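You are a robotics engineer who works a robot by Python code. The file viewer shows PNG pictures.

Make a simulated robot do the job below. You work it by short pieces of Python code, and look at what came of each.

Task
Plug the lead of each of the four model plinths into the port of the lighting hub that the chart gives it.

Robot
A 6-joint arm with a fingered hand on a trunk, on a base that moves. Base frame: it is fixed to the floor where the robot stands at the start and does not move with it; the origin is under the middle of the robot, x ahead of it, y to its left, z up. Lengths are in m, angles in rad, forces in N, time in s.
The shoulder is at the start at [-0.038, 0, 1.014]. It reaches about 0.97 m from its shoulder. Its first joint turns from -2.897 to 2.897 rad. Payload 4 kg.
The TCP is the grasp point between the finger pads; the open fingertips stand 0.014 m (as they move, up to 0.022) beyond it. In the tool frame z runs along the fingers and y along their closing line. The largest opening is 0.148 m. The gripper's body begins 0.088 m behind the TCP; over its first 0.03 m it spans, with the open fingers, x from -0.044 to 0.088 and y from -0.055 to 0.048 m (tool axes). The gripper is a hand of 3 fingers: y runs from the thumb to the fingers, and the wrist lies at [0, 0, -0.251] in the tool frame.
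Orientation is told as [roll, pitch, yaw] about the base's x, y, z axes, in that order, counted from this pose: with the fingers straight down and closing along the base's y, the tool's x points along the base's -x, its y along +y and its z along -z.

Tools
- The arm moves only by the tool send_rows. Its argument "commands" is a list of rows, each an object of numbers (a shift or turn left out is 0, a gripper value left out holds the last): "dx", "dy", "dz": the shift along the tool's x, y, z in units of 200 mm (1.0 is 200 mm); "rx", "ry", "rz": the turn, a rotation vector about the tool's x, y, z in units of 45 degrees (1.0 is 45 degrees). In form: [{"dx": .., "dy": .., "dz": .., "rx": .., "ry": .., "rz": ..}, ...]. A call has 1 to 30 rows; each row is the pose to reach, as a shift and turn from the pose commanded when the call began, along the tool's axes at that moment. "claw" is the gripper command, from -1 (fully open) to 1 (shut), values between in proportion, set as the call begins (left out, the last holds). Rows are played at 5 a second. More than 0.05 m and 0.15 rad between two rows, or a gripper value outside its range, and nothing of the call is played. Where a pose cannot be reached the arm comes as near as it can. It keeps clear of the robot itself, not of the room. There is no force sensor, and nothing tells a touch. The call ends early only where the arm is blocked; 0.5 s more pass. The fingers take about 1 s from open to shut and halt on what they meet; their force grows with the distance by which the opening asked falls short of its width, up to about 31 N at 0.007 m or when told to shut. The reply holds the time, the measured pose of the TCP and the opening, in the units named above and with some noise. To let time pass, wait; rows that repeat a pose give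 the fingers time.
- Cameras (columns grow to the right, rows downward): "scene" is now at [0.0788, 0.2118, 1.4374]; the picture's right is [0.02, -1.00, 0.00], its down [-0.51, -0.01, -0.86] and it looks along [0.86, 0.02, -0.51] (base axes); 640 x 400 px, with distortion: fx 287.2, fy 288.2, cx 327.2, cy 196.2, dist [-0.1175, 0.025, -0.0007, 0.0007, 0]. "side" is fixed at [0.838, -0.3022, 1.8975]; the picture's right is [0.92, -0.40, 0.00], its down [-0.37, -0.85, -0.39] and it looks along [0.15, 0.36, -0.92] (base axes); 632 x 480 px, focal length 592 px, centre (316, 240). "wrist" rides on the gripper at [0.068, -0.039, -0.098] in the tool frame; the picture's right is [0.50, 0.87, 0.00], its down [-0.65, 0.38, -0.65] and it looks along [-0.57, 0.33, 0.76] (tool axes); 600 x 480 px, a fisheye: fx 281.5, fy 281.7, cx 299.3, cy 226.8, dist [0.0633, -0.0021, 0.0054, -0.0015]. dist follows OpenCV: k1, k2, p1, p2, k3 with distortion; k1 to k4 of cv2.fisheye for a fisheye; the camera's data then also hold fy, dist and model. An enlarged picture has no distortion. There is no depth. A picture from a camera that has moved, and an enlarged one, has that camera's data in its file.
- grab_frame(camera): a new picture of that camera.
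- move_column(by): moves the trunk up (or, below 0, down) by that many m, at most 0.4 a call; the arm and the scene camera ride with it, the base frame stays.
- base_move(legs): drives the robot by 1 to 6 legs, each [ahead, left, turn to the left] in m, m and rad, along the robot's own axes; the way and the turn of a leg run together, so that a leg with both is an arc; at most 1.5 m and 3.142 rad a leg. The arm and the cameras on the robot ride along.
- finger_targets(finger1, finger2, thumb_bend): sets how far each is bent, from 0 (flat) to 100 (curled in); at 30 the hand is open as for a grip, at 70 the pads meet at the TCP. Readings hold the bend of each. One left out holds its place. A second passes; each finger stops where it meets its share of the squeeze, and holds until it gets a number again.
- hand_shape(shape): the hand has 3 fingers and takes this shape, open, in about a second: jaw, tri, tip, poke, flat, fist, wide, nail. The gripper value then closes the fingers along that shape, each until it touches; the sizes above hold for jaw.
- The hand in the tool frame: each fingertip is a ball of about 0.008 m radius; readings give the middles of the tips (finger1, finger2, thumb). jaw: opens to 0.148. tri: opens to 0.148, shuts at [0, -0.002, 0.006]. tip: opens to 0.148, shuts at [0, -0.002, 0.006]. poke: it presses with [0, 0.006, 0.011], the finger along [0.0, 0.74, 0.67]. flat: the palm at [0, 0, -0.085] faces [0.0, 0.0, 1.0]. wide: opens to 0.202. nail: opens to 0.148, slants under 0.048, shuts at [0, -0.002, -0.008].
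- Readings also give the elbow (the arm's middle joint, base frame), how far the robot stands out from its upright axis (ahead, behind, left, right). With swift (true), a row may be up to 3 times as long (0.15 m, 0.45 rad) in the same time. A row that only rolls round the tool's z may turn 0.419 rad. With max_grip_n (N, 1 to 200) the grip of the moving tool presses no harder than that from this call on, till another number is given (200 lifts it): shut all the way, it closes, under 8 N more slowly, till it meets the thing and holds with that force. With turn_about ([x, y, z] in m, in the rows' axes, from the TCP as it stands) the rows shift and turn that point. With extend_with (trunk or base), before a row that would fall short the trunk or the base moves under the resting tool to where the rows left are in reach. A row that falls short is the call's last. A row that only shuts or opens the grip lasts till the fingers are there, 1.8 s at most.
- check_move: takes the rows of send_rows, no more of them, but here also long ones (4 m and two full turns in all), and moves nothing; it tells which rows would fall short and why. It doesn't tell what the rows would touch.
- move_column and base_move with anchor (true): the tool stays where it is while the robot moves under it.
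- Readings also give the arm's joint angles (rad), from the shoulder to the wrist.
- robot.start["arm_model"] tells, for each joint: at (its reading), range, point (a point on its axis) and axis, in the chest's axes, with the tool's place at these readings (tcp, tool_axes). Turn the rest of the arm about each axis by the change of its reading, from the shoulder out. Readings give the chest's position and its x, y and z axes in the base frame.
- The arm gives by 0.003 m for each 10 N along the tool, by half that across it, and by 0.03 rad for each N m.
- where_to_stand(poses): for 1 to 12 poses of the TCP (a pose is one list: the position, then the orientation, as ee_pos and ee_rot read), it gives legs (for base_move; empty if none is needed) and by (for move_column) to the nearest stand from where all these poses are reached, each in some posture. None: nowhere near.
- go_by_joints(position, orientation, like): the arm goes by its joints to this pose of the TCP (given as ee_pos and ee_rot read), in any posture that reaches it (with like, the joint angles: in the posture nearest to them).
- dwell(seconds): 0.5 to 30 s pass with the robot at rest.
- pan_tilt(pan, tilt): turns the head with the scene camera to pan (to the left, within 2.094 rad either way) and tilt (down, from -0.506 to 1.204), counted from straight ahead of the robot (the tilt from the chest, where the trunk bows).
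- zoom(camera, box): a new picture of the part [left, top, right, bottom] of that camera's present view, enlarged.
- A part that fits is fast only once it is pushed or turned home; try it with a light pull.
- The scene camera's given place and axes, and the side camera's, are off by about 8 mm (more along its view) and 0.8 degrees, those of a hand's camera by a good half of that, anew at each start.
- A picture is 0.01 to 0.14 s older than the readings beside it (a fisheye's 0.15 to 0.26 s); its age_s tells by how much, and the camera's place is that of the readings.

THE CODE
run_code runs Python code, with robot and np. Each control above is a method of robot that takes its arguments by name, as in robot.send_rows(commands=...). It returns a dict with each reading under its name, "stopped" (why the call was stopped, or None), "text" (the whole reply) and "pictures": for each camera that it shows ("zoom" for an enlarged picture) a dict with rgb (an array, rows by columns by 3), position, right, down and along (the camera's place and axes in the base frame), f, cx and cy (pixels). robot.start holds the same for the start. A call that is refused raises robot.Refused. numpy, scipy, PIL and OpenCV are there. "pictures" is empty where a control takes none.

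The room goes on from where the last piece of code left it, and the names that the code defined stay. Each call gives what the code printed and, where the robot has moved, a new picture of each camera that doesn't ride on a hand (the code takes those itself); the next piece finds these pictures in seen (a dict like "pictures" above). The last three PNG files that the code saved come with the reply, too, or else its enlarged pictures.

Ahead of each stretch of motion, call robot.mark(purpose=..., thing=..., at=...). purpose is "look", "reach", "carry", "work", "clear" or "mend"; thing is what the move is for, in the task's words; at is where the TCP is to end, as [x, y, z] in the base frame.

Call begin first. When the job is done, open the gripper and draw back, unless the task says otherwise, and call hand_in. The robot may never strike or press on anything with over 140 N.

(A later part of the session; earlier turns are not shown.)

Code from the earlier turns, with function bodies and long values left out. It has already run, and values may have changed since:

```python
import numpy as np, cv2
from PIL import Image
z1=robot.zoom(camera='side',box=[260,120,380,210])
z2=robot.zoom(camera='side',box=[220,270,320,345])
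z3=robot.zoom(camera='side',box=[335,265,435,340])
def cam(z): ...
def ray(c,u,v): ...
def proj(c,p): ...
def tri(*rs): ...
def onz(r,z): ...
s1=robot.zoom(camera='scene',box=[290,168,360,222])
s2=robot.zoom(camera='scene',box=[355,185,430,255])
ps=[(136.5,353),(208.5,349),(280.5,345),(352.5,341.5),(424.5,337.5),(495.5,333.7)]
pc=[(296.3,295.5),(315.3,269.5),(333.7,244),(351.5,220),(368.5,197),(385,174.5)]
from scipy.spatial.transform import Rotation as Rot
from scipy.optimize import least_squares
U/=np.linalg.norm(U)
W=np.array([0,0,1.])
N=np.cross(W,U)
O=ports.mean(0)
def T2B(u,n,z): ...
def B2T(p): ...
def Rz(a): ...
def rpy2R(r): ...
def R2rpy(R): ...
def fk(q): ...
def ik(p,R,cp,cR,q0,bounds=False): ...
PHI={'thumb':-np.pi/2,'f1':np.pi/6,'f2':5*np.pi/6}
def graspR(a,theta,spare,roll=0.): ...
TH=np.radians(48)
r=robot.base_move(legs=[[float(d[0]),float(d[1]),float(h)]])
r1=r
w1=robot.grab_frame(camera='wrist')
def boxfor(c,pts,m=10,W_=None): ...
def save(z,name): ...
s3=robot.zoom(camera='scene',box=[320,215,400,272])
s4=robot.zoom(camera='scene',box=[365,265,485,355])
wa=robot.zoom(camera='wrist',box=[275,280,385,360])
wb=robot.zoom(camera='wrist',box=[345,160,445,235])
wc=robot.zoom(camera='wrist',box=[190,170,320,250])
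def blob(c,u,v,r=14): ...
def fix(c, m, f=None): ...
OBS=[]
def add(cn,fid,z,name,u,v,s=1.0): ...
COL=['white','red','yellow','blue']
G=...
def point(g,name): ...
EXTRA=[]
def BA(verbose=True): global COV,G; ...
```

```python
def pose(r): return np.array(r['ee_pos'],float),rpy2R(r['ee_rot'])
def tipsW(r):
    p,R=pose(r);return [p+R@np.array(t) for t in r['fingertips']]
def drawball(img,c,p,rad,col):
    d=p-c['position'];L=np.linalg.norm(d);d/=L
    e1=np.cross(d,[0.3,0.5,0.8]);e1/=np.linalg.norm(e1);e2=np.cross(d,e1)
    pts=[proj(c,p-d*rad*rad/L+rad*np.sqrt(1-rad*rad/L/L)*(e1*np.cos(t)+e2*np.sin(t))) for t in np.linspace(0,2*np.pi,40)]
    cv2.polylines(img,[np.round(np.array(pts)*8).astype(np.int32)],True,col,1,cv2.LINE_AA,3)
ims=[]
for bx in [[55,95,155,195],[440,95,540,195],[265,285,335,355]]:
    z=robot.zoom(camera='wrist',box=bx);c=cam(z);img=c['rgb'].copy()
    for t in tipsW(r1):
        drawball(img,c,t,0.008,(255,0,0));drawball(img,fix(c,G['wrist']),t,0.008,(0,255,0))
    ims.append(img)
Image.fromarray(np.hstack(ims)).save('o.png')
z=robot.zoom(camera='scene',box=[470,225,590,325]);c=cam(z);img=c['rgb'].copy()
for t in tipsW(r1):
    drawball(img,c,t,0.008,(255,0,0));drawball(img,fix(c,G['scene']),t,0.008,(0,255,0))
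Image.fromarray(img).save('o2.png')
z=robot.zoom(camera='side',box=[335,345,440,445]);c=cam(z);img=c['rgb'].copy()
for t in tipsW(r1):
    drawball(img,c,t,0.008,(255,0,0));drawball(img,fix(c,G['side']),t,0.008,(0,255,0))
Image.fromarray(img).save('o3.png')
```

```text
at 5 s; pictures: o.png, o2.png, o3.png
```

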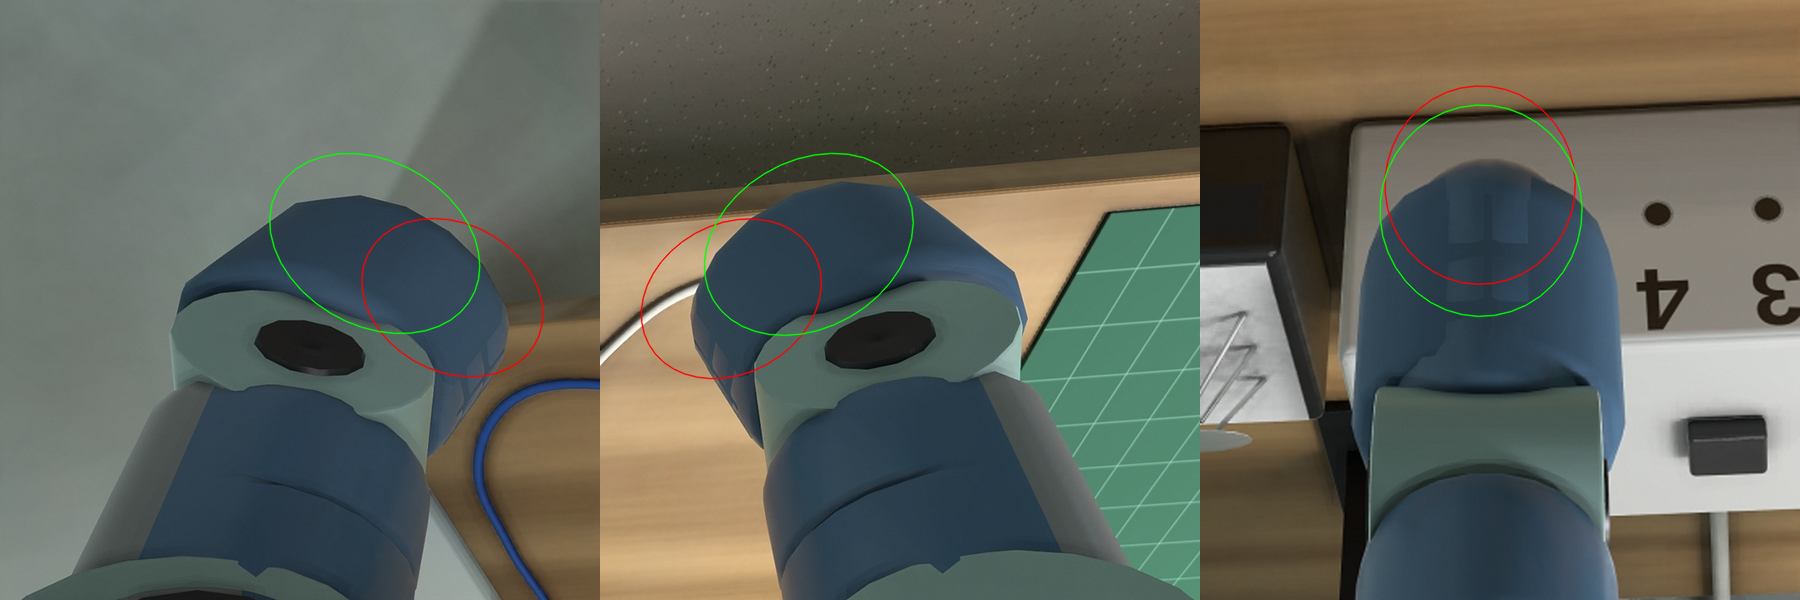

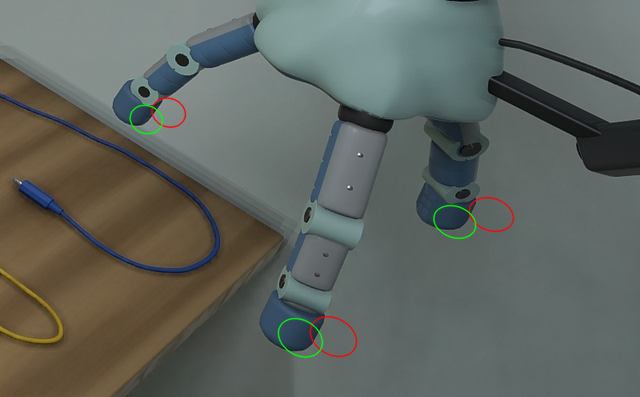

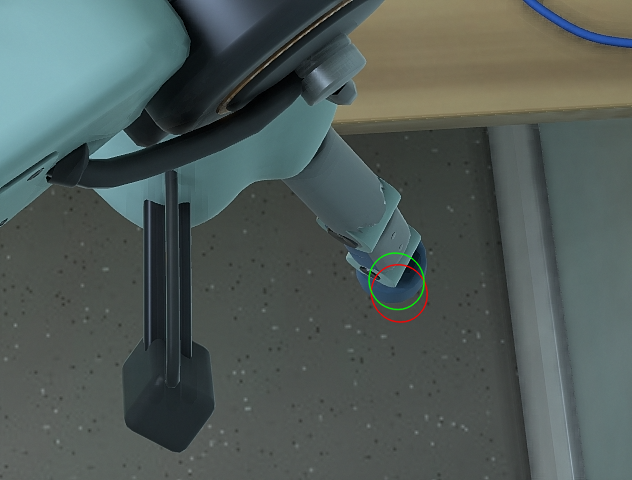

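```python
pb=point(G,'yellow_t');print(pb,B2T(pb))
robot.mark(purpose='reach',thing='plug of the wasp lead (yellow)',at=[1.026,-0.014,0.812])
r=robot.finger_targets(finger1=60,finger2=60)
print(r['text'])
r2=r
w2=robot.grab_frame(camera='wrist');save(w2,'w2.png')
z=robot.zoom(camera='wrist',box=[240,170,420,350]);c=cam(z);img=c['rgb'].copy()
for t in tipsW(r2): drawball(img,fix(c,G['wrist']),t,0.008,(0,255,0))
Image.fromarray(img).save('o.png')
z=robot.zoom(camera='scene',box=[490,225,600,310]);c=cam(z);img=c['rgb'].copy()
for t in tipsW(r2): drawball(img,fix(c,G['scene']),t,0.008,(0,255,0))
Image.fromarray(img).save('o2.png')
```

```text
[1.0322 0.0037 0.8092] [ 0.0344 -0.221   0.8092]
t: 5.8
ee_pos: [0.9457, -0.1864, 1.0551]
ee_rot: [0.0, -0.001, 0.621]
width: 0.0862
shape: fingers
bend: [57.0, 57.0, 32.0]
fingertips: [[0.0275, 0.0149, 0.0092], [-0.0268, 0.0148, 0.0097], [0.0001, -0.0819, 0.0055]]
joint angles: [0.387, 0.141, 0.0, 1.506, 0.075, 1.314, -1.97]
elbow: [0.6139, -0.2668, 1.3588]
trunk travel left (down, up): [-0.164, 0.153]
robot x, y, heading: [0.5004, -0.3002, 0.616]
stands out: [0.494, 0.314, 0.333, 0.26]
chest position: [0.4423, -0.3418, 1.0199]
chest axes: [[0.799, 0.5701, -0.1913], [-0.5808, 0.8141, 0.0], [0.1557, 0.1111, 0.9815]]
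head pan, tilt: [0.017, 0.536]
at 6 s; pictures: scene, side, w2.png, o.png, o2.png
```

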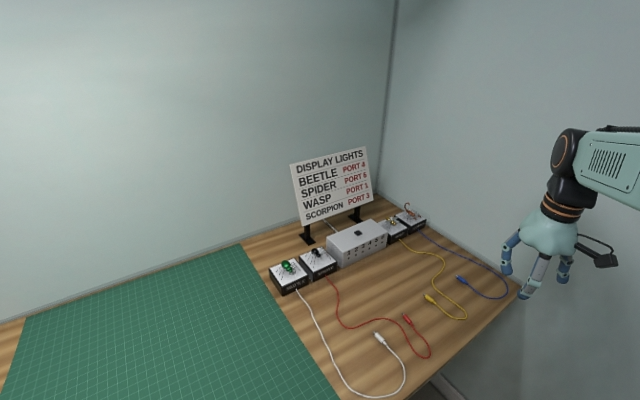

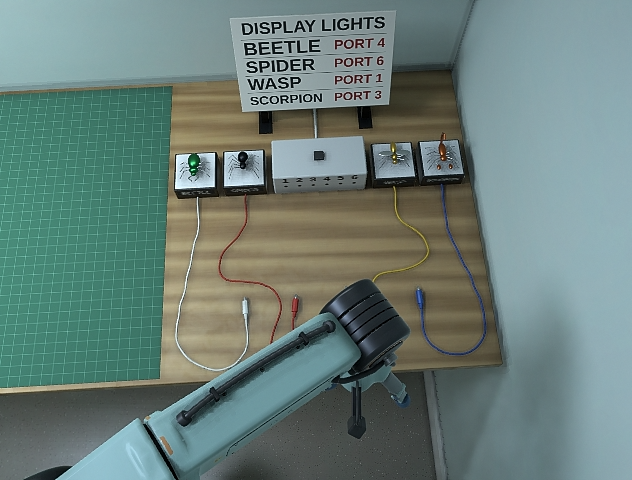

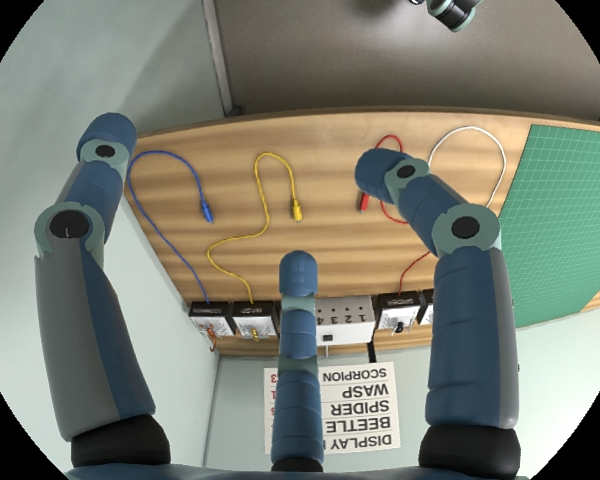

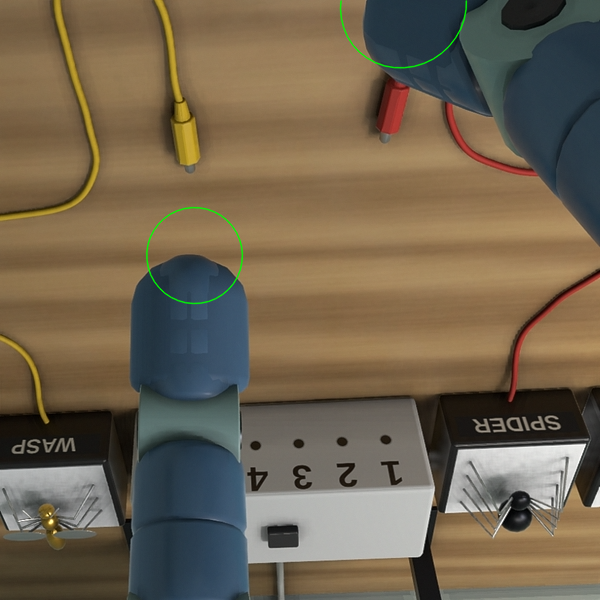

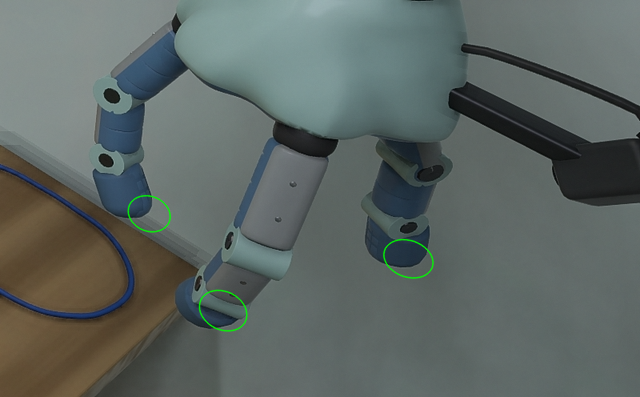

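```python
def plugframe(k):
    x=G[k];a=np.array([np.cos(x[2]),np.sin(x[2]),0]);return point(G,k+'_t'),a
t_,a_=plugframe('yellow')
Rg=graspR(a_,TH,'thumb')
Mt=np.array([0,0.0149,0.0095])
pin=t_-0.0215*a_
ph=pin+np.array([0,0,0.07])-0.025*a_-Rg@Mt
cp=np.array(r2['chest position']);cR=np.array(r2['chest axes']).T
q,e=ik(ph,Rg,cp,cR,[0.37,0.65,0,1.75,1.6,0.72,0.81]);print(q,e,ph,R2rpy(Rg))
r=robot.go_by_joints(position=[float(x) for x in ph],orientation=[float(x) for x in R2rpy(Rg)],like=[float(x) for x in q])
print(r['text']);r3=r
w3=robot.grab_frame(camera='wrist');save(w3,'w3.png')
```

```text
[0.4153 0.4418 0.     1.7954 1.3828 0.7811 1.0307] 1.596055970004605e-15 [ 1.0186 -0.0378  0.8967] [-0.8378  0.      2.8249]
t: 9.3
ee_pos: [1.02, -0.0387, 0.896]
ee_rot: [-0.836, -0.006, 2.824]
width: 0.0832
shape: fingers
bend: [60.0, 60.0, 32.0]
fingertips: [[0.0238, 0.0132, 0.0065], [-0.0233, 0.0132, 0.0066], [0.0001, -0.0819, 0.0055]]
joint angles: [0.415, 0.442, 0.0, 1.794, 1.379, 0.784, 1.038]
elbow: [0.706, -0.2516, 1.2983]
trunk travel left (down, up): [-0.164, 0.153]
robot x, y, heading: [0.5005, -0.3002, 0.616]
stands out: [0.639, 0.314, 0.333, 0.26]
chest position: [0.4424, -0.3418, 1.0199]
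chest axes: [[0.799, 0.5701, -0.1913], [-0.5808, 0.8141, 0.0001], [0.1558, 0.1111, 0.9815]]
head pan, tilt: [0.017, 0.536]
at 9 s; pictures: scene, side, w3.png
```

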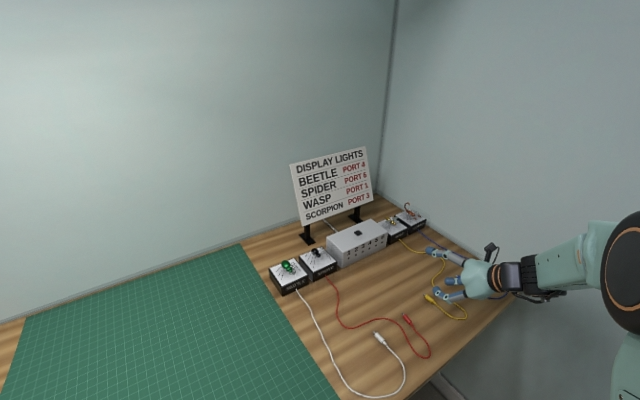

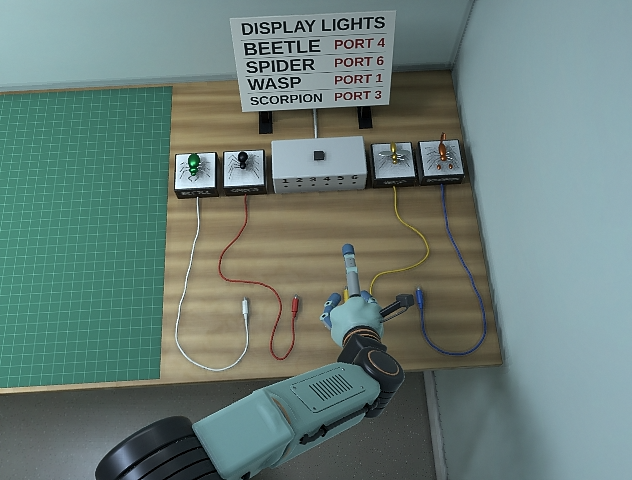

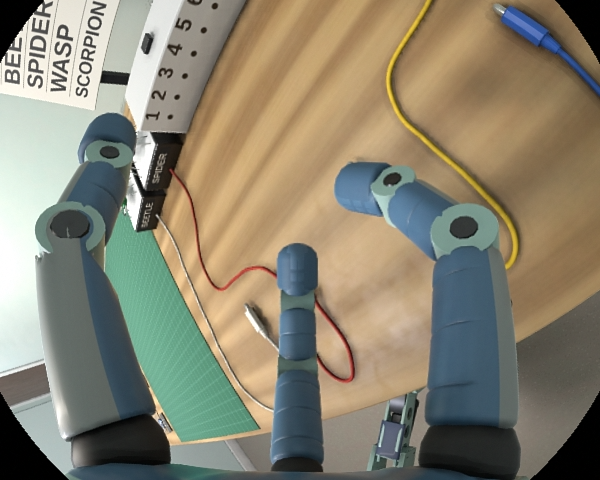

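```python
wd=robot.zoom(camera='wrist',box=[140,0,250,135]);save(wd,'wd.png')
we=robot.zoom(camera='wrist',box=[485,0,570,65]);save(we,'we.png')
wf=robot.zoom(camera='wrist',box=[225,285,290,350]);save(wf,'wf.png')
print(wd['text'],we['text'],wf['text'])
for i in range(6): print(proj(fix(cam(wd),G['wrist']),point(G,f'p{i+1}')))
for k in ['blue_t','blue_b']: print(proj(fix(cam(we),G['wrist']),point(G,k)))
for k in ['white_t','white_b']: print(proj(fix(cam(wf),G['wrist']),point(G,k)))
```

```text
2.79 times; it has an f, cx and cy of its own 1.50 times; it has an f, cx and cy of its own 7.95 times; it has an f, cx and cy of its own
[254.3087 506.0981]
[269.5387 437.9277]
[286.5663 361.7108]
[305.7299 275.9335]
[327.4582 178.6764]
[352.3029  67.47  ]
[103.3237 395.7307]
[268.1531 458.0729]
[184.4778 135.2883]
[349.22  399.783]
at 9 s; pictures: wd.png, we.png, wf.png
```

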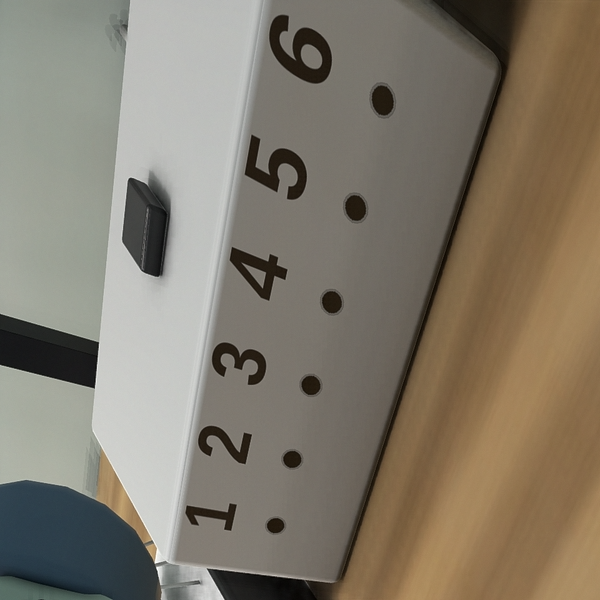

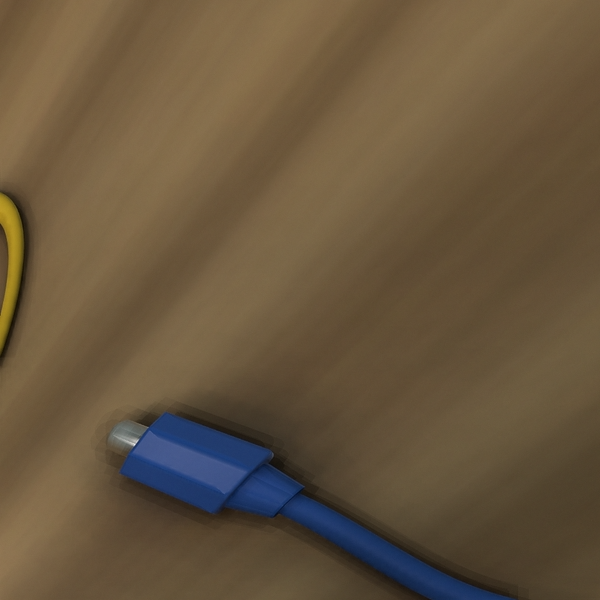

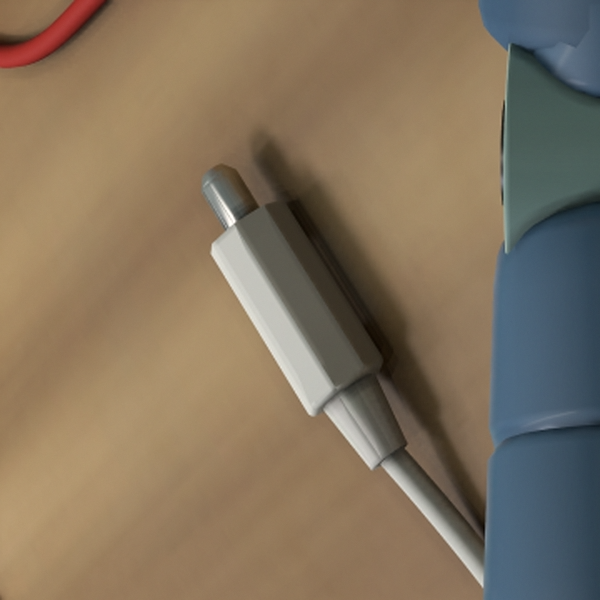

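```python
for i,(a,rr) in enumerate(zip([(276,525),(292,459),(311,385),(331.5,301),(356,208),(383,100)],[14,15,16,19,22,26])):
    b_=blob(cam(wd),*a,r=rr);print(b_);add('wrist','w3',wd,f'p{i+1}',*b_,0.5)
add('wrist','w3',we,'blue_t',125,437,2);add('wrist','w3',we,'blue_b',290,502,2)
add('wrist','w3',wf,'white_t',222,185,2);add('wrist','w3',wf,'white_b',390,457,2)
BA()
for k in G:
    if k[0]=='F': print(k,G[k])
print({k:v for k,v in cam(w3).items() if k!='rgb'})
p,R=pose(r3);print(R.T@(cam(w3)['position']-p),R.T@np.c_[cam(w3)['right'],cam(w3)['down'],cam(w3)['along']])
p,R=pose(r1);print(R.T@(cam(w1)['position']-p),R.T@np.c_[cam(w1)['right'],cam(w1)['down'],cam(w1)['along']])
```

```text
(np.float64(275.15222437137334), np.float64(525.1605738233399))
(np.float64(291.8266032766434), np.float64(458.9458657932503))
(np.float64(310.49657760074365), np.float64(384.93135735298773))
(np.float64(331.4691328955796), np.float64(301.72797040782467))
(np.float64(355.20764957698844), np.float64(207.54777232583584))
(np.float64(382.31062815008727), np.float64(100.04167451868555))
hub [ 1.0677  0.2135  0.8331 -0.3467  0.0279] +- [0.0008 0.0014 0.0025 0.0027 0.0001]
pz [0.8056 0.0419] +- [0.0025 0.0002]
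white [0.8418 0.0565 1.2618] +- [0.0006 0.0013 0.0072]
red [0.9346 0.0215 1.0787] +- [0.0005 0.0013 0.0082]
yellow [ 1.0312 -0.001   1.2536] +- [0.0006 0.0013 0.0091]
blue [ 1.1597 -0.0571  1.2423] +- [0.0008 0.0014 0.007 ]
side [ 0.0022  0.0032 -0.0128 -0.0022 -0.0032 -0.002 ] +- [0.0038 0.0035 0.0038 0.003  0.0032 0.0023]
scene [-0.0047 -0.     -0.0124 -0.0021  0.0143 -0.0168] +- [0.0023 0.0027 0.0027 0.0021 0.0025 0.0019]
wrist [-0.001  -0.0033  0.0098  0.0028 -0.0007 -0.0022] +- [0.0009 0.001  0.0026 0.0015 0.0018 0.0021]
rms 0.5341258383895385 worst [('sc0', 'red_t', array([-1., -2.])), ('w3', 'white_t', array([1.3, 1.2])), ('sc0', 'blue_t', array([-1.3, -1.2])), ('sc0', 'yellow_t', array([-0.7, -1.3]))]
Fsc0 [ 0.     -0.0001  0.0001  0.0005  0.0005 -0.0009]
Fsc1 [-0.0001  0.0001 -0.0001 -0.0005 -0.0002  0.0006]
Fw1 [ 0.      0.      0.      0.0004 -0.0008  0.0025]
Fw3 [-0.     -0.0001  0.0001 -0.0002  0.0008 -0.0026]
{'position': array([ 1.069 , -0.103 ,  0.9905]), 'right': array([ 0.2899, -0.7076, -0.6444]), 'down': array([-0.8533, -0.496 ,  0.1609]), 'along': array([-0.4335,  0.5032, -0.7476]), 'f': 281.5, 'cx': 299.3, 'cy': 226.8, 'fy': 281.7, 'dist': array([ 0.0633, -0.0021,  0.0054, -0.0015]), 'model': 'fisheye', 'age_s': 0.26}
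[ 0.0661 -0.0397 -0.0976] [[ 0.5002 -0.6567 -0.5645]
 [ 0.8659  0.3781  0.3275]
 [-0.0016 -0.6526  0.7577]]
[ 0.0686 -0.0377 -0.098 ] [[ 0.4984 -0.6572 -0.5655]
 [ 0.867   0.3772  0.3257]
 [-0.0008 -0.6525  0.7577]]
at 9 s; pictures: none, as the robot has not moved
```

```python
import time
for i in range(6):
    z=robot.zoom(camera='wrist',box=[140,0,250,135]);c=cam(z)
    print(z.keys() if i==0 else '',c['position'],c['along'],np.round(blob(c,382,100,26),2),np.round(blob(c,275,525,14),2),z.get('ee_pos'),z.get('t'))
print(cam(wd)['position'],cam(w2)['position'],cam(w1)['position'])
p,R=pose(r2);print(R.T@(cam(w2)['position']-p))
print(w3['text'])
print({k:(v['position']) for k,v in seen.items()})
for rr in [robot.start,r1,r2,r3]:
    a,b,_=fk(rr['joint angles']);cp=np.array(rr['chest position']);cR=np.array(rr['chest axes']).T
    print(cp+cR@a-np.array(rr['ee_pos']),Rot.from_matrix((cR@b)@pose(rr)[1].T).as_rotvec())
save(wd,'wd.png')
```

```text
dict_keys(['stopped', 'text', '2.79 times; it has an f, cx and cy of its own', 'pictures']) [ 1.069  -0.103   0.9905] [-0.4335  0.5032 -0.7476] [382.31 100.04] [275.14 525.16] None None
 [ 1.069  -0.103   0.9905] [-0.4335  0.5032 -0.7476] [382.32 100.03] [275.14 525.16] None None
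 [ 1.069  -0.103   0.9905] [-0.4335  0.5032 -0.7476] [382.31 100.04] [275.15 525.16] None None
 [ 1.069  -0.103   0.9905] [-0.4335  0.5032 -0.7476] [382.32 100.04] [275.14 525.16] None None
 [ 1.069  -0.103   0.9905] [-0.4335  0.5032 -0.7476] [382.32 100.04] [275.14 525.16] None None
 [ 1.069  -0.103   0.9905] [-0.4335  0.5032 -0.7476] [382.31 100.04] [275.14 525.16] None None
[ 1.069  -0.103   0.9905] [ 0.9135 -0.2595  1.1531] [ 0.912  -0.2573  1.1528]
[ 0.0686 -0.0407 -0.0981]
taken
{'scene': array([ 0.4394, -0.0847,  1.4374]), 'side': array([ 0.838 , -0.3022,  1.8975])}
[0.0017 0.0002 0.0005] [-0.0018 -0.0017  0.0027]
[-0.0007  0.0008  0.0006] [-0.0003 -0.0003  0.0003]
[-0.0002  0.0004  0.0009] [ 0.0004 -0.0018 -0.0016]
[-0.0019  0.0015  0.0009] [ 0.0012 -0.0014  0.0011]
at 9 s; pictures: wd.png
```

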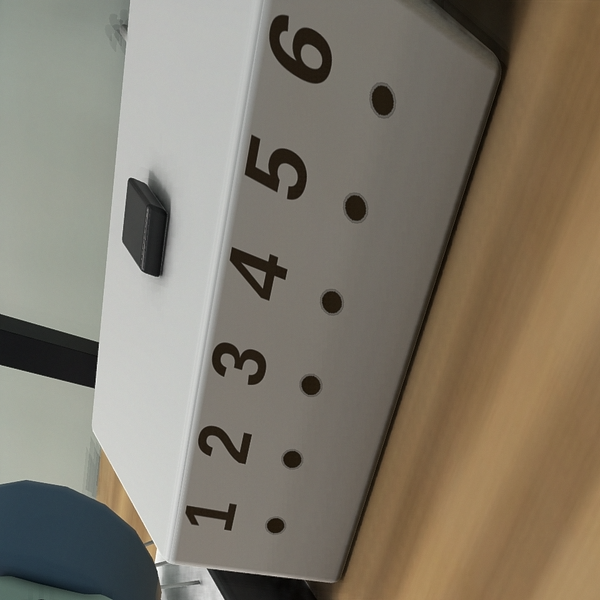

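```python
A=cam(w1)['rgb'].astype(np.float32).mean(2);B=cam(w2)['rgb'].astype(np.float32).mean(2)
for (x,y),P in [((297,208),point(G,'yellow_t')),((207,210),point(G,'blue_t')),((345,315),point(G,'p2')),((365,410),T2B(-0.08,0.15,0.95))]:
    a=A[y-16:y+16,x-16:x+16];b=B[y-16:y+16,x-16:x+16]
    wm=np.eye(2,3,dtype=np.float32)
    _,wm=cv2.findTransformECC(a,b,wm,cv2.MOTION_TRANSLATION,(3,100,1e-6),None,1)
    print(wm[:,2],proj(cam(w2),P)-proj(cam(w1),P))
for c in (cam(w1),cam(w2)): print(c['position'],c['right'],c['down'],c['along'])
```

```text
[-0.5014  0.0055] [0.9354 0.0602]
[-0.3207 -0.1097] [1.0211 0.0543]
[-0.3025 -0.1033] [ 0.4994 -0.2935]
[-0.3132 -0.1232] [ 0.3762 -0.5489]
[ 0.912  -0.2573  1.1528] [-0.9098  0.4151  0.0003] [0.3145 0.6888 0.6532] [ 0.271   0.5944 -0.7571]
[ 0.9135 -0.2595  1.1531] [-0.9102  0.4141  0.0017] [0.3141 0.6877 0.6545] [ 0.2699  0.5963 -0.756 ]
at 9 s; pictures: none, as the robot has not moved
```

```python
s5=robot.zoom(camera='scene',box=[412,238,487,313]);save(s5,'s5.png')
d5=robot.zoom(camera='side',box=[305,235,395,335]);save(d5,'d5.png')
wg=robot.zoom(camera='wrist',box=[325,140,515,275]);wh=robot.zoom(camera='wrist',box=[25,105,145,265])
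Image.fromarray(np.hstack([cam(wh)['rgb'],cam(wg)['rgb']])).save('wg.png')
s3b=robot.zoom(camera='scene',box=[320,215,400,272])
print(blob(cam(s3b),240.5,297,11),blob(cam(s3),240.5,297,11),blob(cam(s3b),471.5,188,11),blob(cam(s3),471.5,188,11))
print([{k:v for k,v in cam(z).items() if k!='rgb'} for z in (s3,s3b,s5)])
```

```text
(np.float64(239.3729036247005), np.float64(297.57686065383723)) (np.float64(240.4760643402818), np.float64(297.35559906330377)) (np.float64(470.3160326053242), np.float64(188.23073105570282)) (np.float64(471.1749189658776), np.float64(188.2184499637344))
[{'position': array([ 0.4386, -0.0843,  1.4373]), 'right': array([ 0.5955, -0.8033,  0.0004]), 'down': array([-0.4096, -0.3041, -0.8601]), 'along': array([ 0.691 ,  0.512 , -0.5102]), 'f': 1965.4, 'cx': 91.7, 'cy': -128.7, 'age_s': 0.035}, {'position': array([ 0.4394, -0.0847,  1.4374]), 'right': array([ 0.5956, -0.8033, -0.0001]), 'down': array([-0.41  , -0.3039, -0.8599]), 'along': array([ 0.6908,  0.5122, -0.5104]), 'f': 1965.4, 'cx': 91.7, 'cy': -128.7, 'age_s': 0.048}, {'position': array([ 0.4394, -0.0847,  1.4374]), 'right': array([ 0.5956, -0.8033, -0.0001]), 'down': array([-0.41  , -0.3039, -0.8599]), 'along': array([ 0.6908,  0.5122, -0.5104]), 'f': 1403.8, 'cx': -303.1, 'cy': -206.3, 'age_s': 0.048}]
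at 9 s; pictures: s5.png, d5.png, wg.png
```

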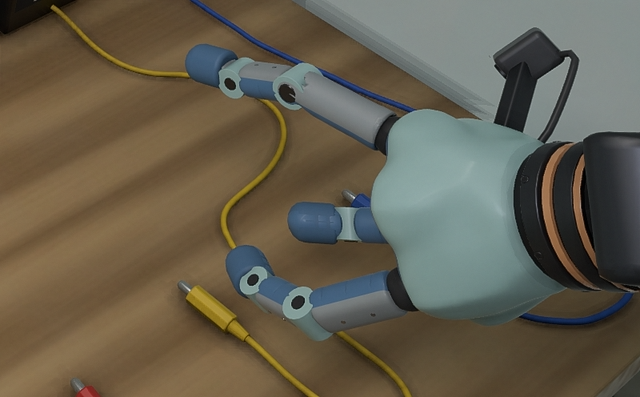

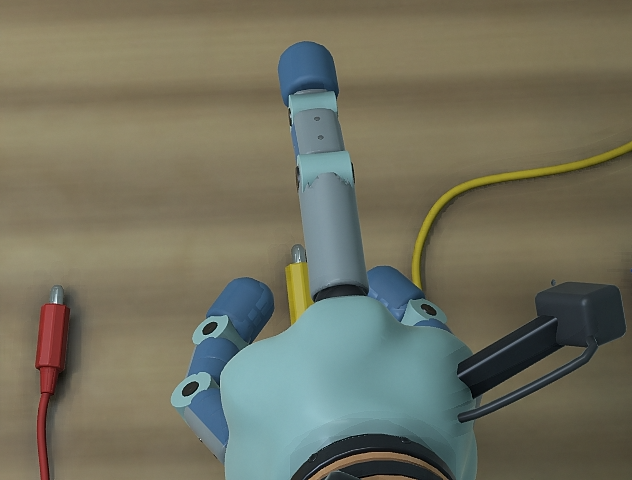

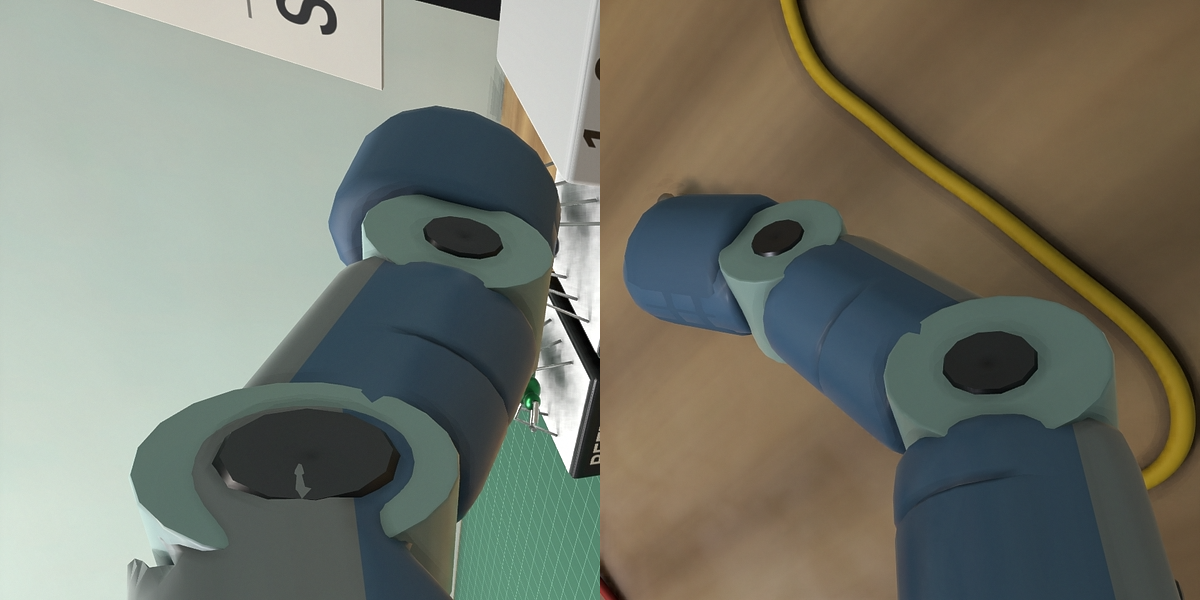

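```python
MP=np.array([0.068,-0.039,-0.098])
MR=np.array([[0.5,-0.6567,-0.5650],[0.8660,0.3785,0.3265],[0.0,-0.6526,0.7577]]);uu,_,vv=np.linalg.svd(MR);MR=uu@vv
TOOL={'w1':pose(r1),'w2':pose(r2),'w3':pose(r3)}
def toolpose(g,t):
    p,R=TOOL[t];d=g.get('T'+t,np.zeros(6));return p+d[:3],Rot.from_rotvec(d[3:]).as_matrix()@R
def wcam(c,p,R,m=None):
    d=dict(c);d['position']=p+R@MP;d['right'],d['down'],d['along']=(R@MR).T
    return fix(d,G['wrist'] if m is None else m)
SC1={k:cam(s3)[k] for k in ('position','right','down','along')}
def getcam(g,cn,fid,c):
    if cn=='wrist': return wcam(c,*toolpose(g,fid),g['wrist'])
    if cn=='scene' and fid=='sc1': c={**c,**SC1}
    return fix(c,g[cn],g.get('F'+fid))
def handpt(g,name):
    # 'H:frame:finger:set:sign'
    _,t,fi,st,sg=name.split(':');ph=PHI[fi];r_,z_,b_=g[st]
    loc=np.array([r_*np.cos(ph)-int(sg)*b_*np.sin(ph),r_*np.sin(ph)+int(sg)*b_*np.cos(ph),z_])
    p,R=toolpose(g,t);return p+R@loc
def pt(g,name): return handpt(g,name) if name.startswith('H:') else point(g,name)
def BA(verbose=True):
    global G
    for o in OBS:
        if o[0]=='scene' and 'F'+o[1] not in G: G['F'+o[1]]=np.zeros(6)
    for t in TOOL:
        if 'T'+t not in G: G['T'+t]=np.zeros(6)
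    keys=list(G);sz=[len(G[k]) for k in keys];off=np.r_[0,np.cumsum(sz)]
    def un(x): return {k:x[off[i]:off[i+1]] for i,k in enumerate(keys)}
    def res(x):
        g=un(x);out=[];cache={}
        for cn,fid,c,name,u,v,s in OBS:
            key=(cn,fid,c['f'],c['cx'],c['cy'])
            if key not in cache: cache[key]=getcam(g,cn,fid,c)
            out+=list((proj(cache[key],pt(g,name))-[u,v])/s)
        for cn,sp,sr in [('side',0.005,0.008),('scene',0.005,0.008),('wrist',0.003,0.0045)]:
            out+=list(g[cn]/np.array([sp,sp,sp*2,sr,sr,sr]))
        for k in keys:
            if k[0]=='F': out+=list(g[k]/np.array([1e-3]*3+[1.5e-3]*3))
            if k[0]=='T': out+=list(g[k]/np.array([8e-4]*3+[1.5e-3]*3))
        for e in EXTRA: out+=list(e(g))
        return np.array(out)
    s=least_squares(res,np.concatenate([G[k] for k in keys]),x_scale=0.001)
    G=un(s.x);C=np.linalg.pinv(s.jac.T@s.jac);SD=un(np.sqrt(np.diag(C)))
    if verbose:
        for k in keys: print(k,G[k],'+-',SD[k])
        rr=s.fun[:2*len(OBS)].reshape(-1,2)
        print('rms',np.sqrt((rr**2).mean()),'worst',[(OBS[i][1],OBS[i][3],np.round(rr[i],1)) for i in np.argsort(-np.abs(rr).max(1))[:5]])
for k in ['Fw1','Fw3']: G.pop(k,None)
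G.update({'td':np.array([0.08,-0.02,0.009]),'tm':np.array([0.065,-0.045,0.01]),'d60':np.array([0.04,-0.015,0.009]),'m60':np.array([0.05,-0.04,0.01])})
for nm,px in [('thumb:td:-1',(230,84)),('thumb:tm:-1',(287,93)),('f2:d60:1',(253,279)),('f2:m60:1',(298,302))]: add('scene','sc1',s5,'H:w3:'+nm,*px,1.2)
for nm,px in [('f2:d60:1',(210,328)),('f2:m60:1',(190,388)),('f1:d60:-1',(428,310))]: add('side','side',d5,'H:w3:'+nm,*px,1.2)
for nm,px in [('thumb:td:1',(463,236)),('thumb:tm:1',(306,452))]: add('wrist','w3',wh,'H:w3:'+nm,*px,3)
for nm,px in [('f1:d60:-1',(177,236)),('f1:m60:-1',(391,361))]: add('wrist','w3',wg,'H:w3:'+nm,*px,2)
zo=robot.zoom(camera='scene',box=[490,225,600,310])
for nm,px in [('thumb:td:1',(409,227)),('thumb:tm:1',(427,173))]: add('scene','sc1',zo,'H:w2:'+nm,*px,1.5)
add('scene','sc1',s5,'yellow_t',183,286.5,1.2);add('scene','sc1',s5,'yellow_b',246,336,1.2)
BA()
```

```text
hub [ 1.0698  0.2116  0.8363 -0.3467  0.028 ] +- [0.0009 0.0015 0.0023 0.0025 0.0001]
pz [0.8083 0.042 ] +- [0.0024 0.0002]
white [0.8429 0.0542 1.262 ] +- [0.0008 0.0012 0.0071]
red [0.9361 0.0191 1.0778] +- [0.0007 0.0011 0.0082]
yellow [ 1.0331 -0.0033  1.2545] +- [0.0007 0.0011 0.0087]
blue [ 1.1623 -0.0598  1.2418] +- [0.001  0.0011 0.007 ]
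side [ 0.0022 -0.0018 -0.021  -0.0064 -0.0011 -0.0023] +- [0.003  0.0027 0.0036 0.0023 0.0026 0.0021]
scene [-0.0014 -0.0026 -0.0171 -0.0008  0.0132 -0.0152] +- [0.0023 0.0024 0.0027 0.0019 0.0024 0.0019]
wrist [-0.0011 -0.0029  0.0053  0.0023 -0.0026 -0.0018] +- [0.0011 0.0011 0.002  0.0014 0.0016 0.0019]
Fsc0 [-0.     -0.0002  0.0008  0.0002  0.0005 -0.001 ] +- [0.0009 0.0009 0.0009 0.0012 0.0012 0.0013]
Fsc1 [-0.      0.0001 -0.001  -0.0002 -0.      0.0005] +- [0.0009 0.0009 0.0009 0.0012 0.0012 0.0013]
td [ 0.0766 -0.0177  0.0079] +- [0.0013 0.0022 0.0007]
tm [ 0.0697 -0.0498  0.008 ] +- [0.0013 0.0022 0.0008]
d60 [ 0.0412 -0.0122  0.0106] +- [0.0006 0.0024 0.0012]
m60 [ 0.0525 -0.0441  0.0113] +- [0.0007 0.0023 0.0012]
Tw1 [ 0.0005 -0.0004  0.0002  0.0005  0.0009 -0.0035] +- [0.0007 0.0006 0.0007 0.0014 0.0013 0.0012]
Tw2 [ 0.0001  0.0004 -0.0001 -0.0002 -0.      0.0001] +- [0.0008 0.0006 0.0007 0.0015 0.0015 0.0015]
Tw3 [-0.0007  0.0003 -0.0004  0.0003 -0.0029  0.0031] +- [0.0007 0.0007 0.0007 0.0014 0.0013 0.0012]
rms 0.559921615995743 worst [('sc0', 'red_t', array([-1.1, -1.9])), ('w1', 'blue_t', array([-0.3, -1.4])), ('side', 'H:w3:f1:d60:-1', array([-0.1, -1.4])), ('w3', 'blue_t', array([-1. , -1.4])), ('sc0', 'blue_t', array([-1.3, -1.2]))]
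at 9 s; pictures: 053_zoom.png
```

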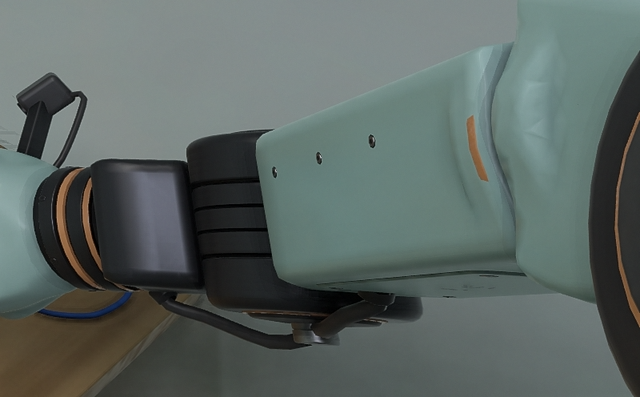

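```python
def plugpts(t,a,roll=0):
    s=np.cross(a,W);s/=np.linalg.norm(s);w_=np.cross(s,a)
    ring=lambda d,r:[t-a*d+r*(s*np.cos(x)+w_*np.sin(x)) for x in roll+np.pi/8+np.arange(8)*np.pi/4]
    return ring(PF,PR),ring(PF+PLn,PR),ring(0.042,0.003)
PF,PLn,PR=0.0055,0.026,0.0065
def drawplug(img,c,t,a,col=(255,0,255),roll=0):
    A,B,C=plugpts(t,a,roll)
    for ring in (A,B,C): cv2.polylines(img,[np.round(np.array([proj(c,p) for p in ring])*8).astype(np.int32)],True,col,1,cv2.LINE_AA,3)
    drawball(img,c,t,0.0026,col)
def tipsG(r,t):
    p,R=toolpose(G,t);return [p+R@np.array(x) for x in r['fingertips']]
ims=[]
for cn,fid,z in [('scene','sc1',s5),('side','side',d5),('wrist','w3',wg),('wrist','w3',wf),('wrist','w3',we)]:
    c=getcam(G,cn,fid,cam(z));img=c['rgb'].copy()
    for t in tipsG(r3,'w3'):
        if (t-c['position'])@c['along']>0: drawball(img,c,t,0.008,(0,255,0))
    for k in COL: drawplug(img,c,*plugframe(k))
    ims.append(img)
Image.fromarray(cv2.resize(ims[0][20:397,130:450],None,fx=2.5,fy=2.5,interpolation=cv2.INTER_CUBIC)).save('o.png')
Image.fromarray(cv2.resize(ims[1][20:420,20:470],None,fx=2,fy=2,interpolation=cv2.INTER_CUBIC)).save('o2.png')
Image.fromarray(np.hstack(ims[2:])).save('o3.png')
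```

```text
at 9 s; pictures: o.png, o2.png, o3.png
```

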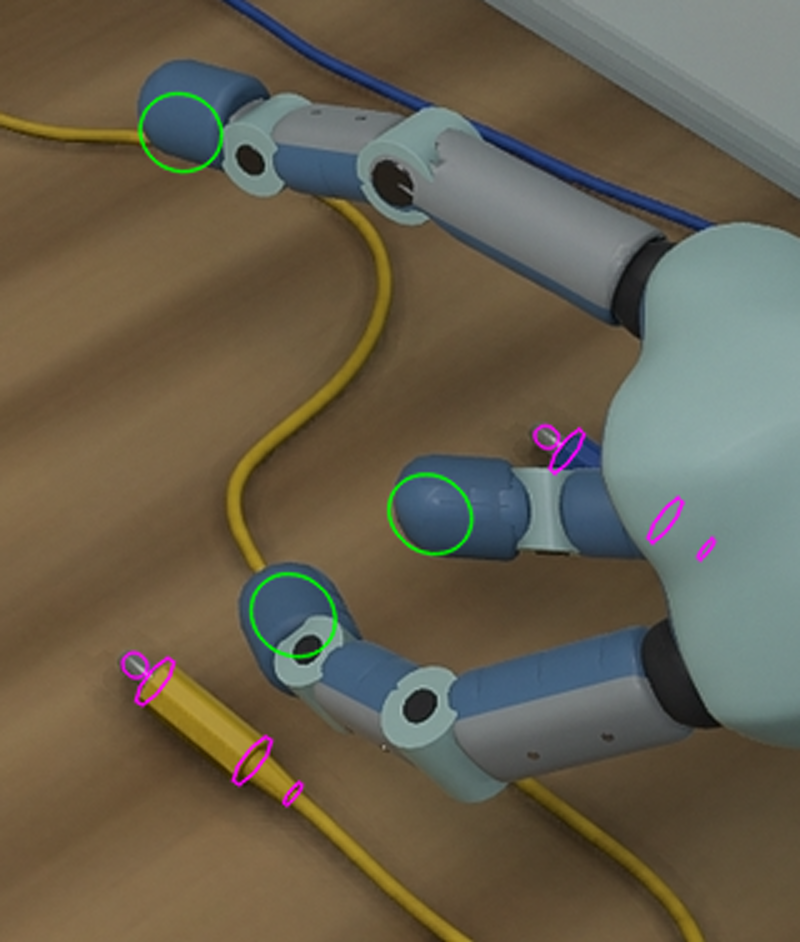

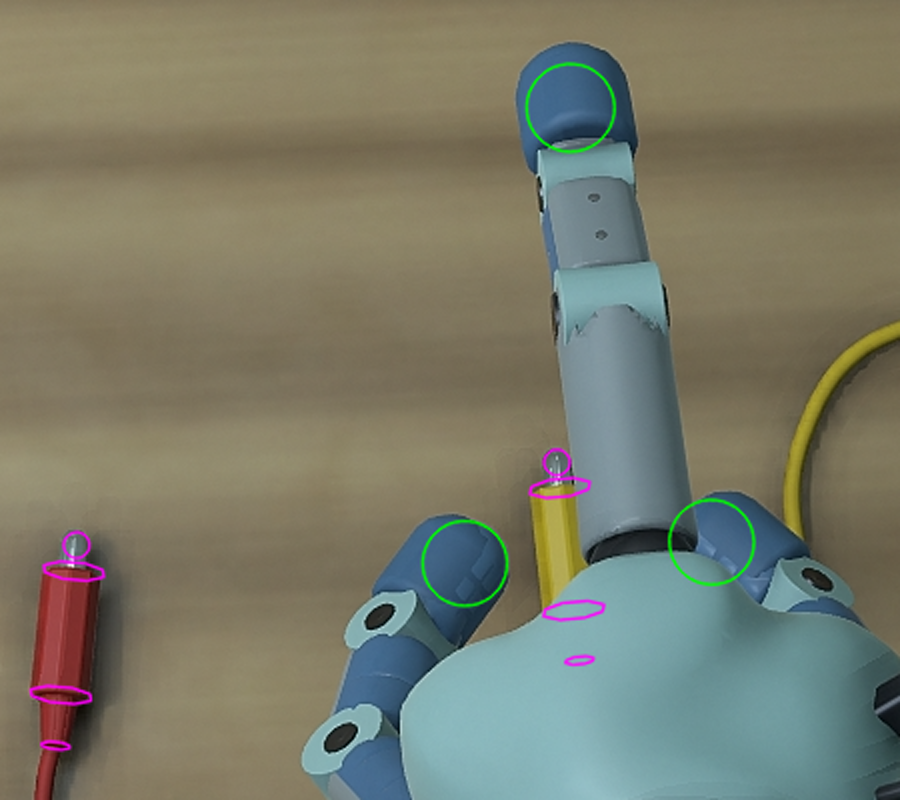

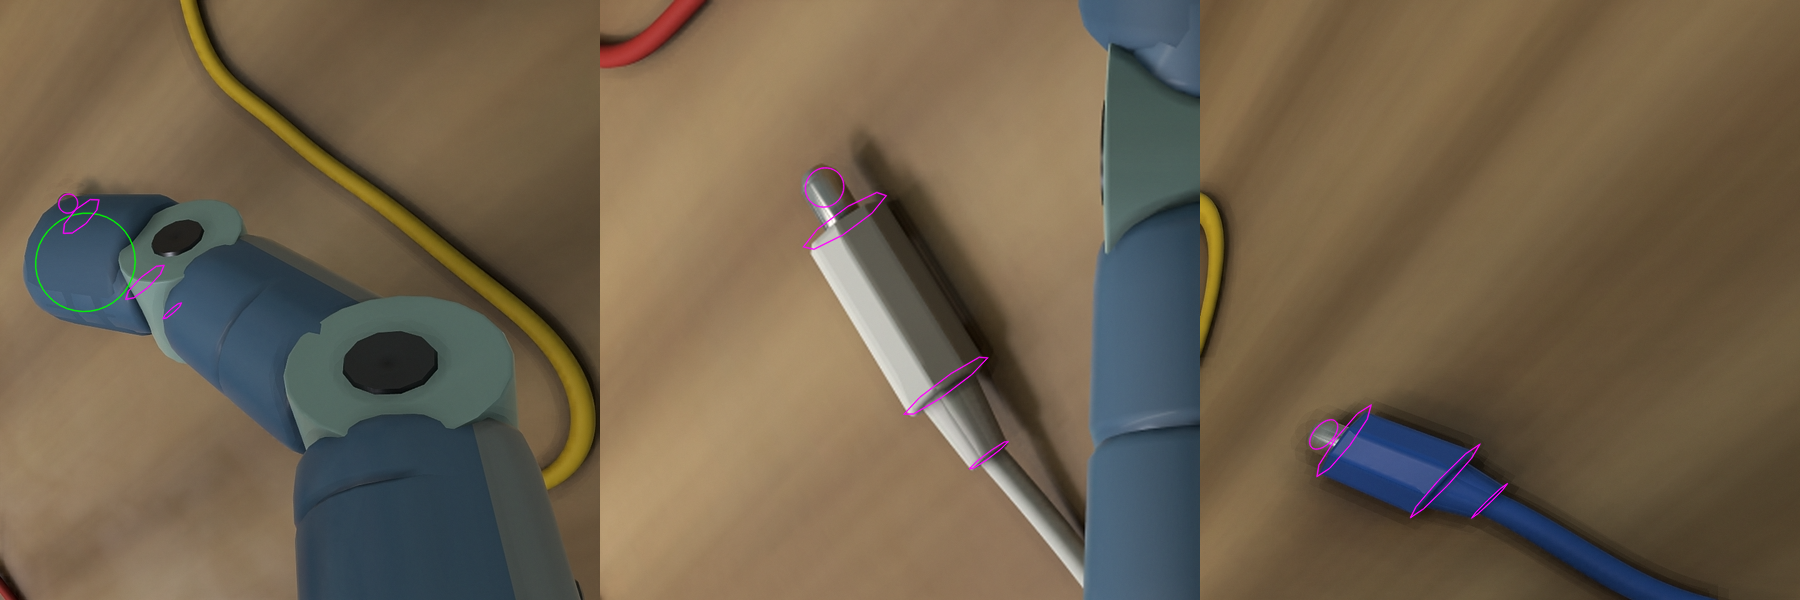

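```python
CMD=[ph.copy(),Rg.copy()]
def rows_for(wps):
    p0,Rr=CMD;rows=[]
    for p,R in wps:
        d=Rr.T@(p-p0)/0.2;rv=Rot.from_matrix(Rr.T@R).as_rotvec()/(np.pi/4)
        rows.append(dict(dx=float(d[0]),dy=float(d[1]),dz=float(d[2]),rx=float(rv[0]),ry=float(rv[1]),rz=float(rv[2])))
    return rows
def line(p1,R1=None,n=5,start=None,ease=True):
    p0,Ra=start if start is not None else CMD
    R1=Ra if R1 is None else R1
    rv=Rot.from_matrix(R1@Ra.T).as_rotvec();out=[]
    for i in range(1,n+1):
        s=i/n
        if ease: s=0.5*s+0.5*(3*s*s-2*s**3)
        out.append((p0+(np.array(p1)-p0)*s,Rot.from_rotvec(rv*s).as_matrix()@Ra))
    return out
def short(r):
    print('t',r['t'],'stop',r['stopped'],'ee-cmd',np.array(r['ee_pos'])-CMD[0],'rot',Rot.from_matrix(pose(r)[1]@CMD[1].T).as_rotvec(),'bend',r['bend'],'tips',r['fingertips'][:2],'q',r['joint angles'])
def go(wps,**kw):
    r=robot.send_rows(commands=rows_for(wps),**kw)
    CMD[0],CMD[1]=wps[-1][0].copy(),wps[-1][1].copy()
    short(r)
    if r['stopped']: print(r['text'])
    return r
rf=robot.finger_targets(finger1=63,finger2=63);short(rf)
t_,a_=plugframe('yellow')
Mc=np.array([0,0.0085,0.006])
pT,RT=toolpose(G,'w3');BIAS=pT-CMD[0];print('bias',BIAS)
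Rg=graspR(a_,TH,'thumb')
pg=t_-(PF+0.017)*a_+np.array([0,0,0.0022])-Rg@Mc-BIAS
print(pg)
r4=go(line(pg+np.array([0,0,0.012]),Rg,n=6))
```

```text
t 10.2 stop None ee-cmd [ 0.0011 -0.0006 -0.0005] rot [-0.0001  0.0053  0.0011] bend [63.0, 63.0, 32.0] tips [[0.0177, 0.0098, 0.0058], [-0.0181, 0.0104, 0.0064]] q [0.415, 0.442, 0.0, 1.796, 1.379, 0.782, 1.037]
bias [ 0.0008 -0.0006 -0.0011]
[ 1.0257 -0.023   0.8219]
t 11.8 stop None ee-cmd [ 0.001   0.0003 -0.0013] rot [-0.0001  0.0053  0.0007] bend [63.0, 63.0, 32.0] tips [[0.0177, 0.0098, 0.0058], [-0.0181, 0.0104, 0.0064]] q [0.379, 0.581, 0.0, 1.761, 1.506, 0.744, 0.892]
at 12 s; pictures: scene, side
```

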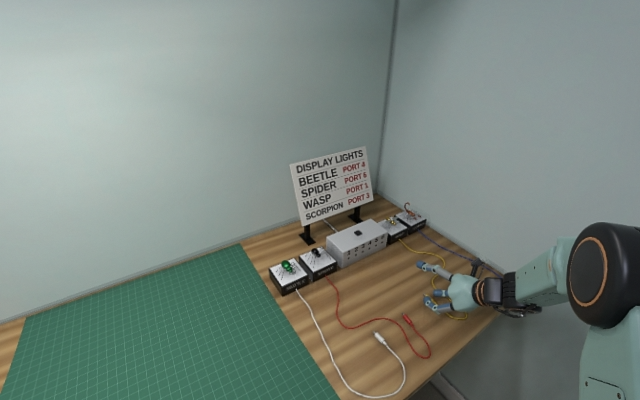

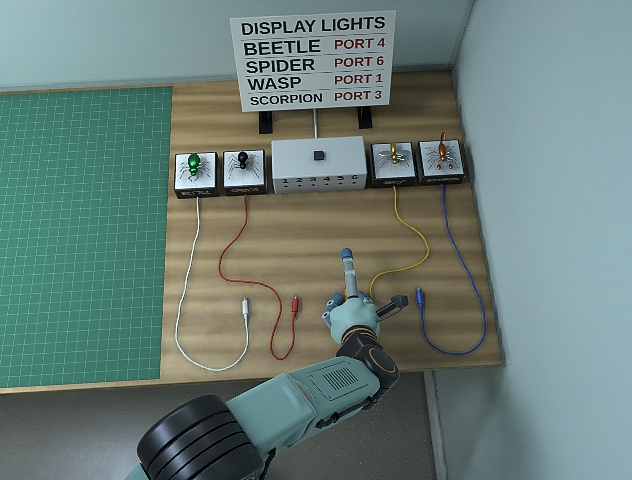

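```python
def view(r,tag,plugs=(),sbox=None,wbox=[245,130,405,290],extra=None):
    p,R=CMD[0]+BIAS,CMD[1]
    zw=robot.zoom(camera='wrist',box=wbox)
    c=wcam(cam(zw),p,R);img=c['rgb'].copy()
    if sbox is None:
        x,y=proj(cam(robot.grab_frame(camera='scene')),p+0.01*N);sbox=[int(x-36),int(y-22),int(x+36),int(y+23)]
    zs=robot.zoom(camera='scene',box=sbox);c2=getcam(G,'scene','sc1',cam(zs));img2=c2['rgb'].copy()
    for cc,im in ((c,img),(c2,img2)):
        for t in r['fingertips'][:2]: drawball(im,cc,p+R@np.array(t),0.008,(0,255,0))
        for pl in plugs: drawplug(im,cc,*pl)
        if extra: extra(im,cc)
    Image.fromarray(np.hstack([c['rgb'],img])).save(tag+'_w.png')
    Image.fromarray(np.hstack([c2['rgb'],img2])).save(tag+'_s.png')
    return zw,zs
zw4,zs4=view(r4,'v4',[plugframe('yellow')])
```

```text
at 12 s; pictures: v4_w.png, v4_s.png
```

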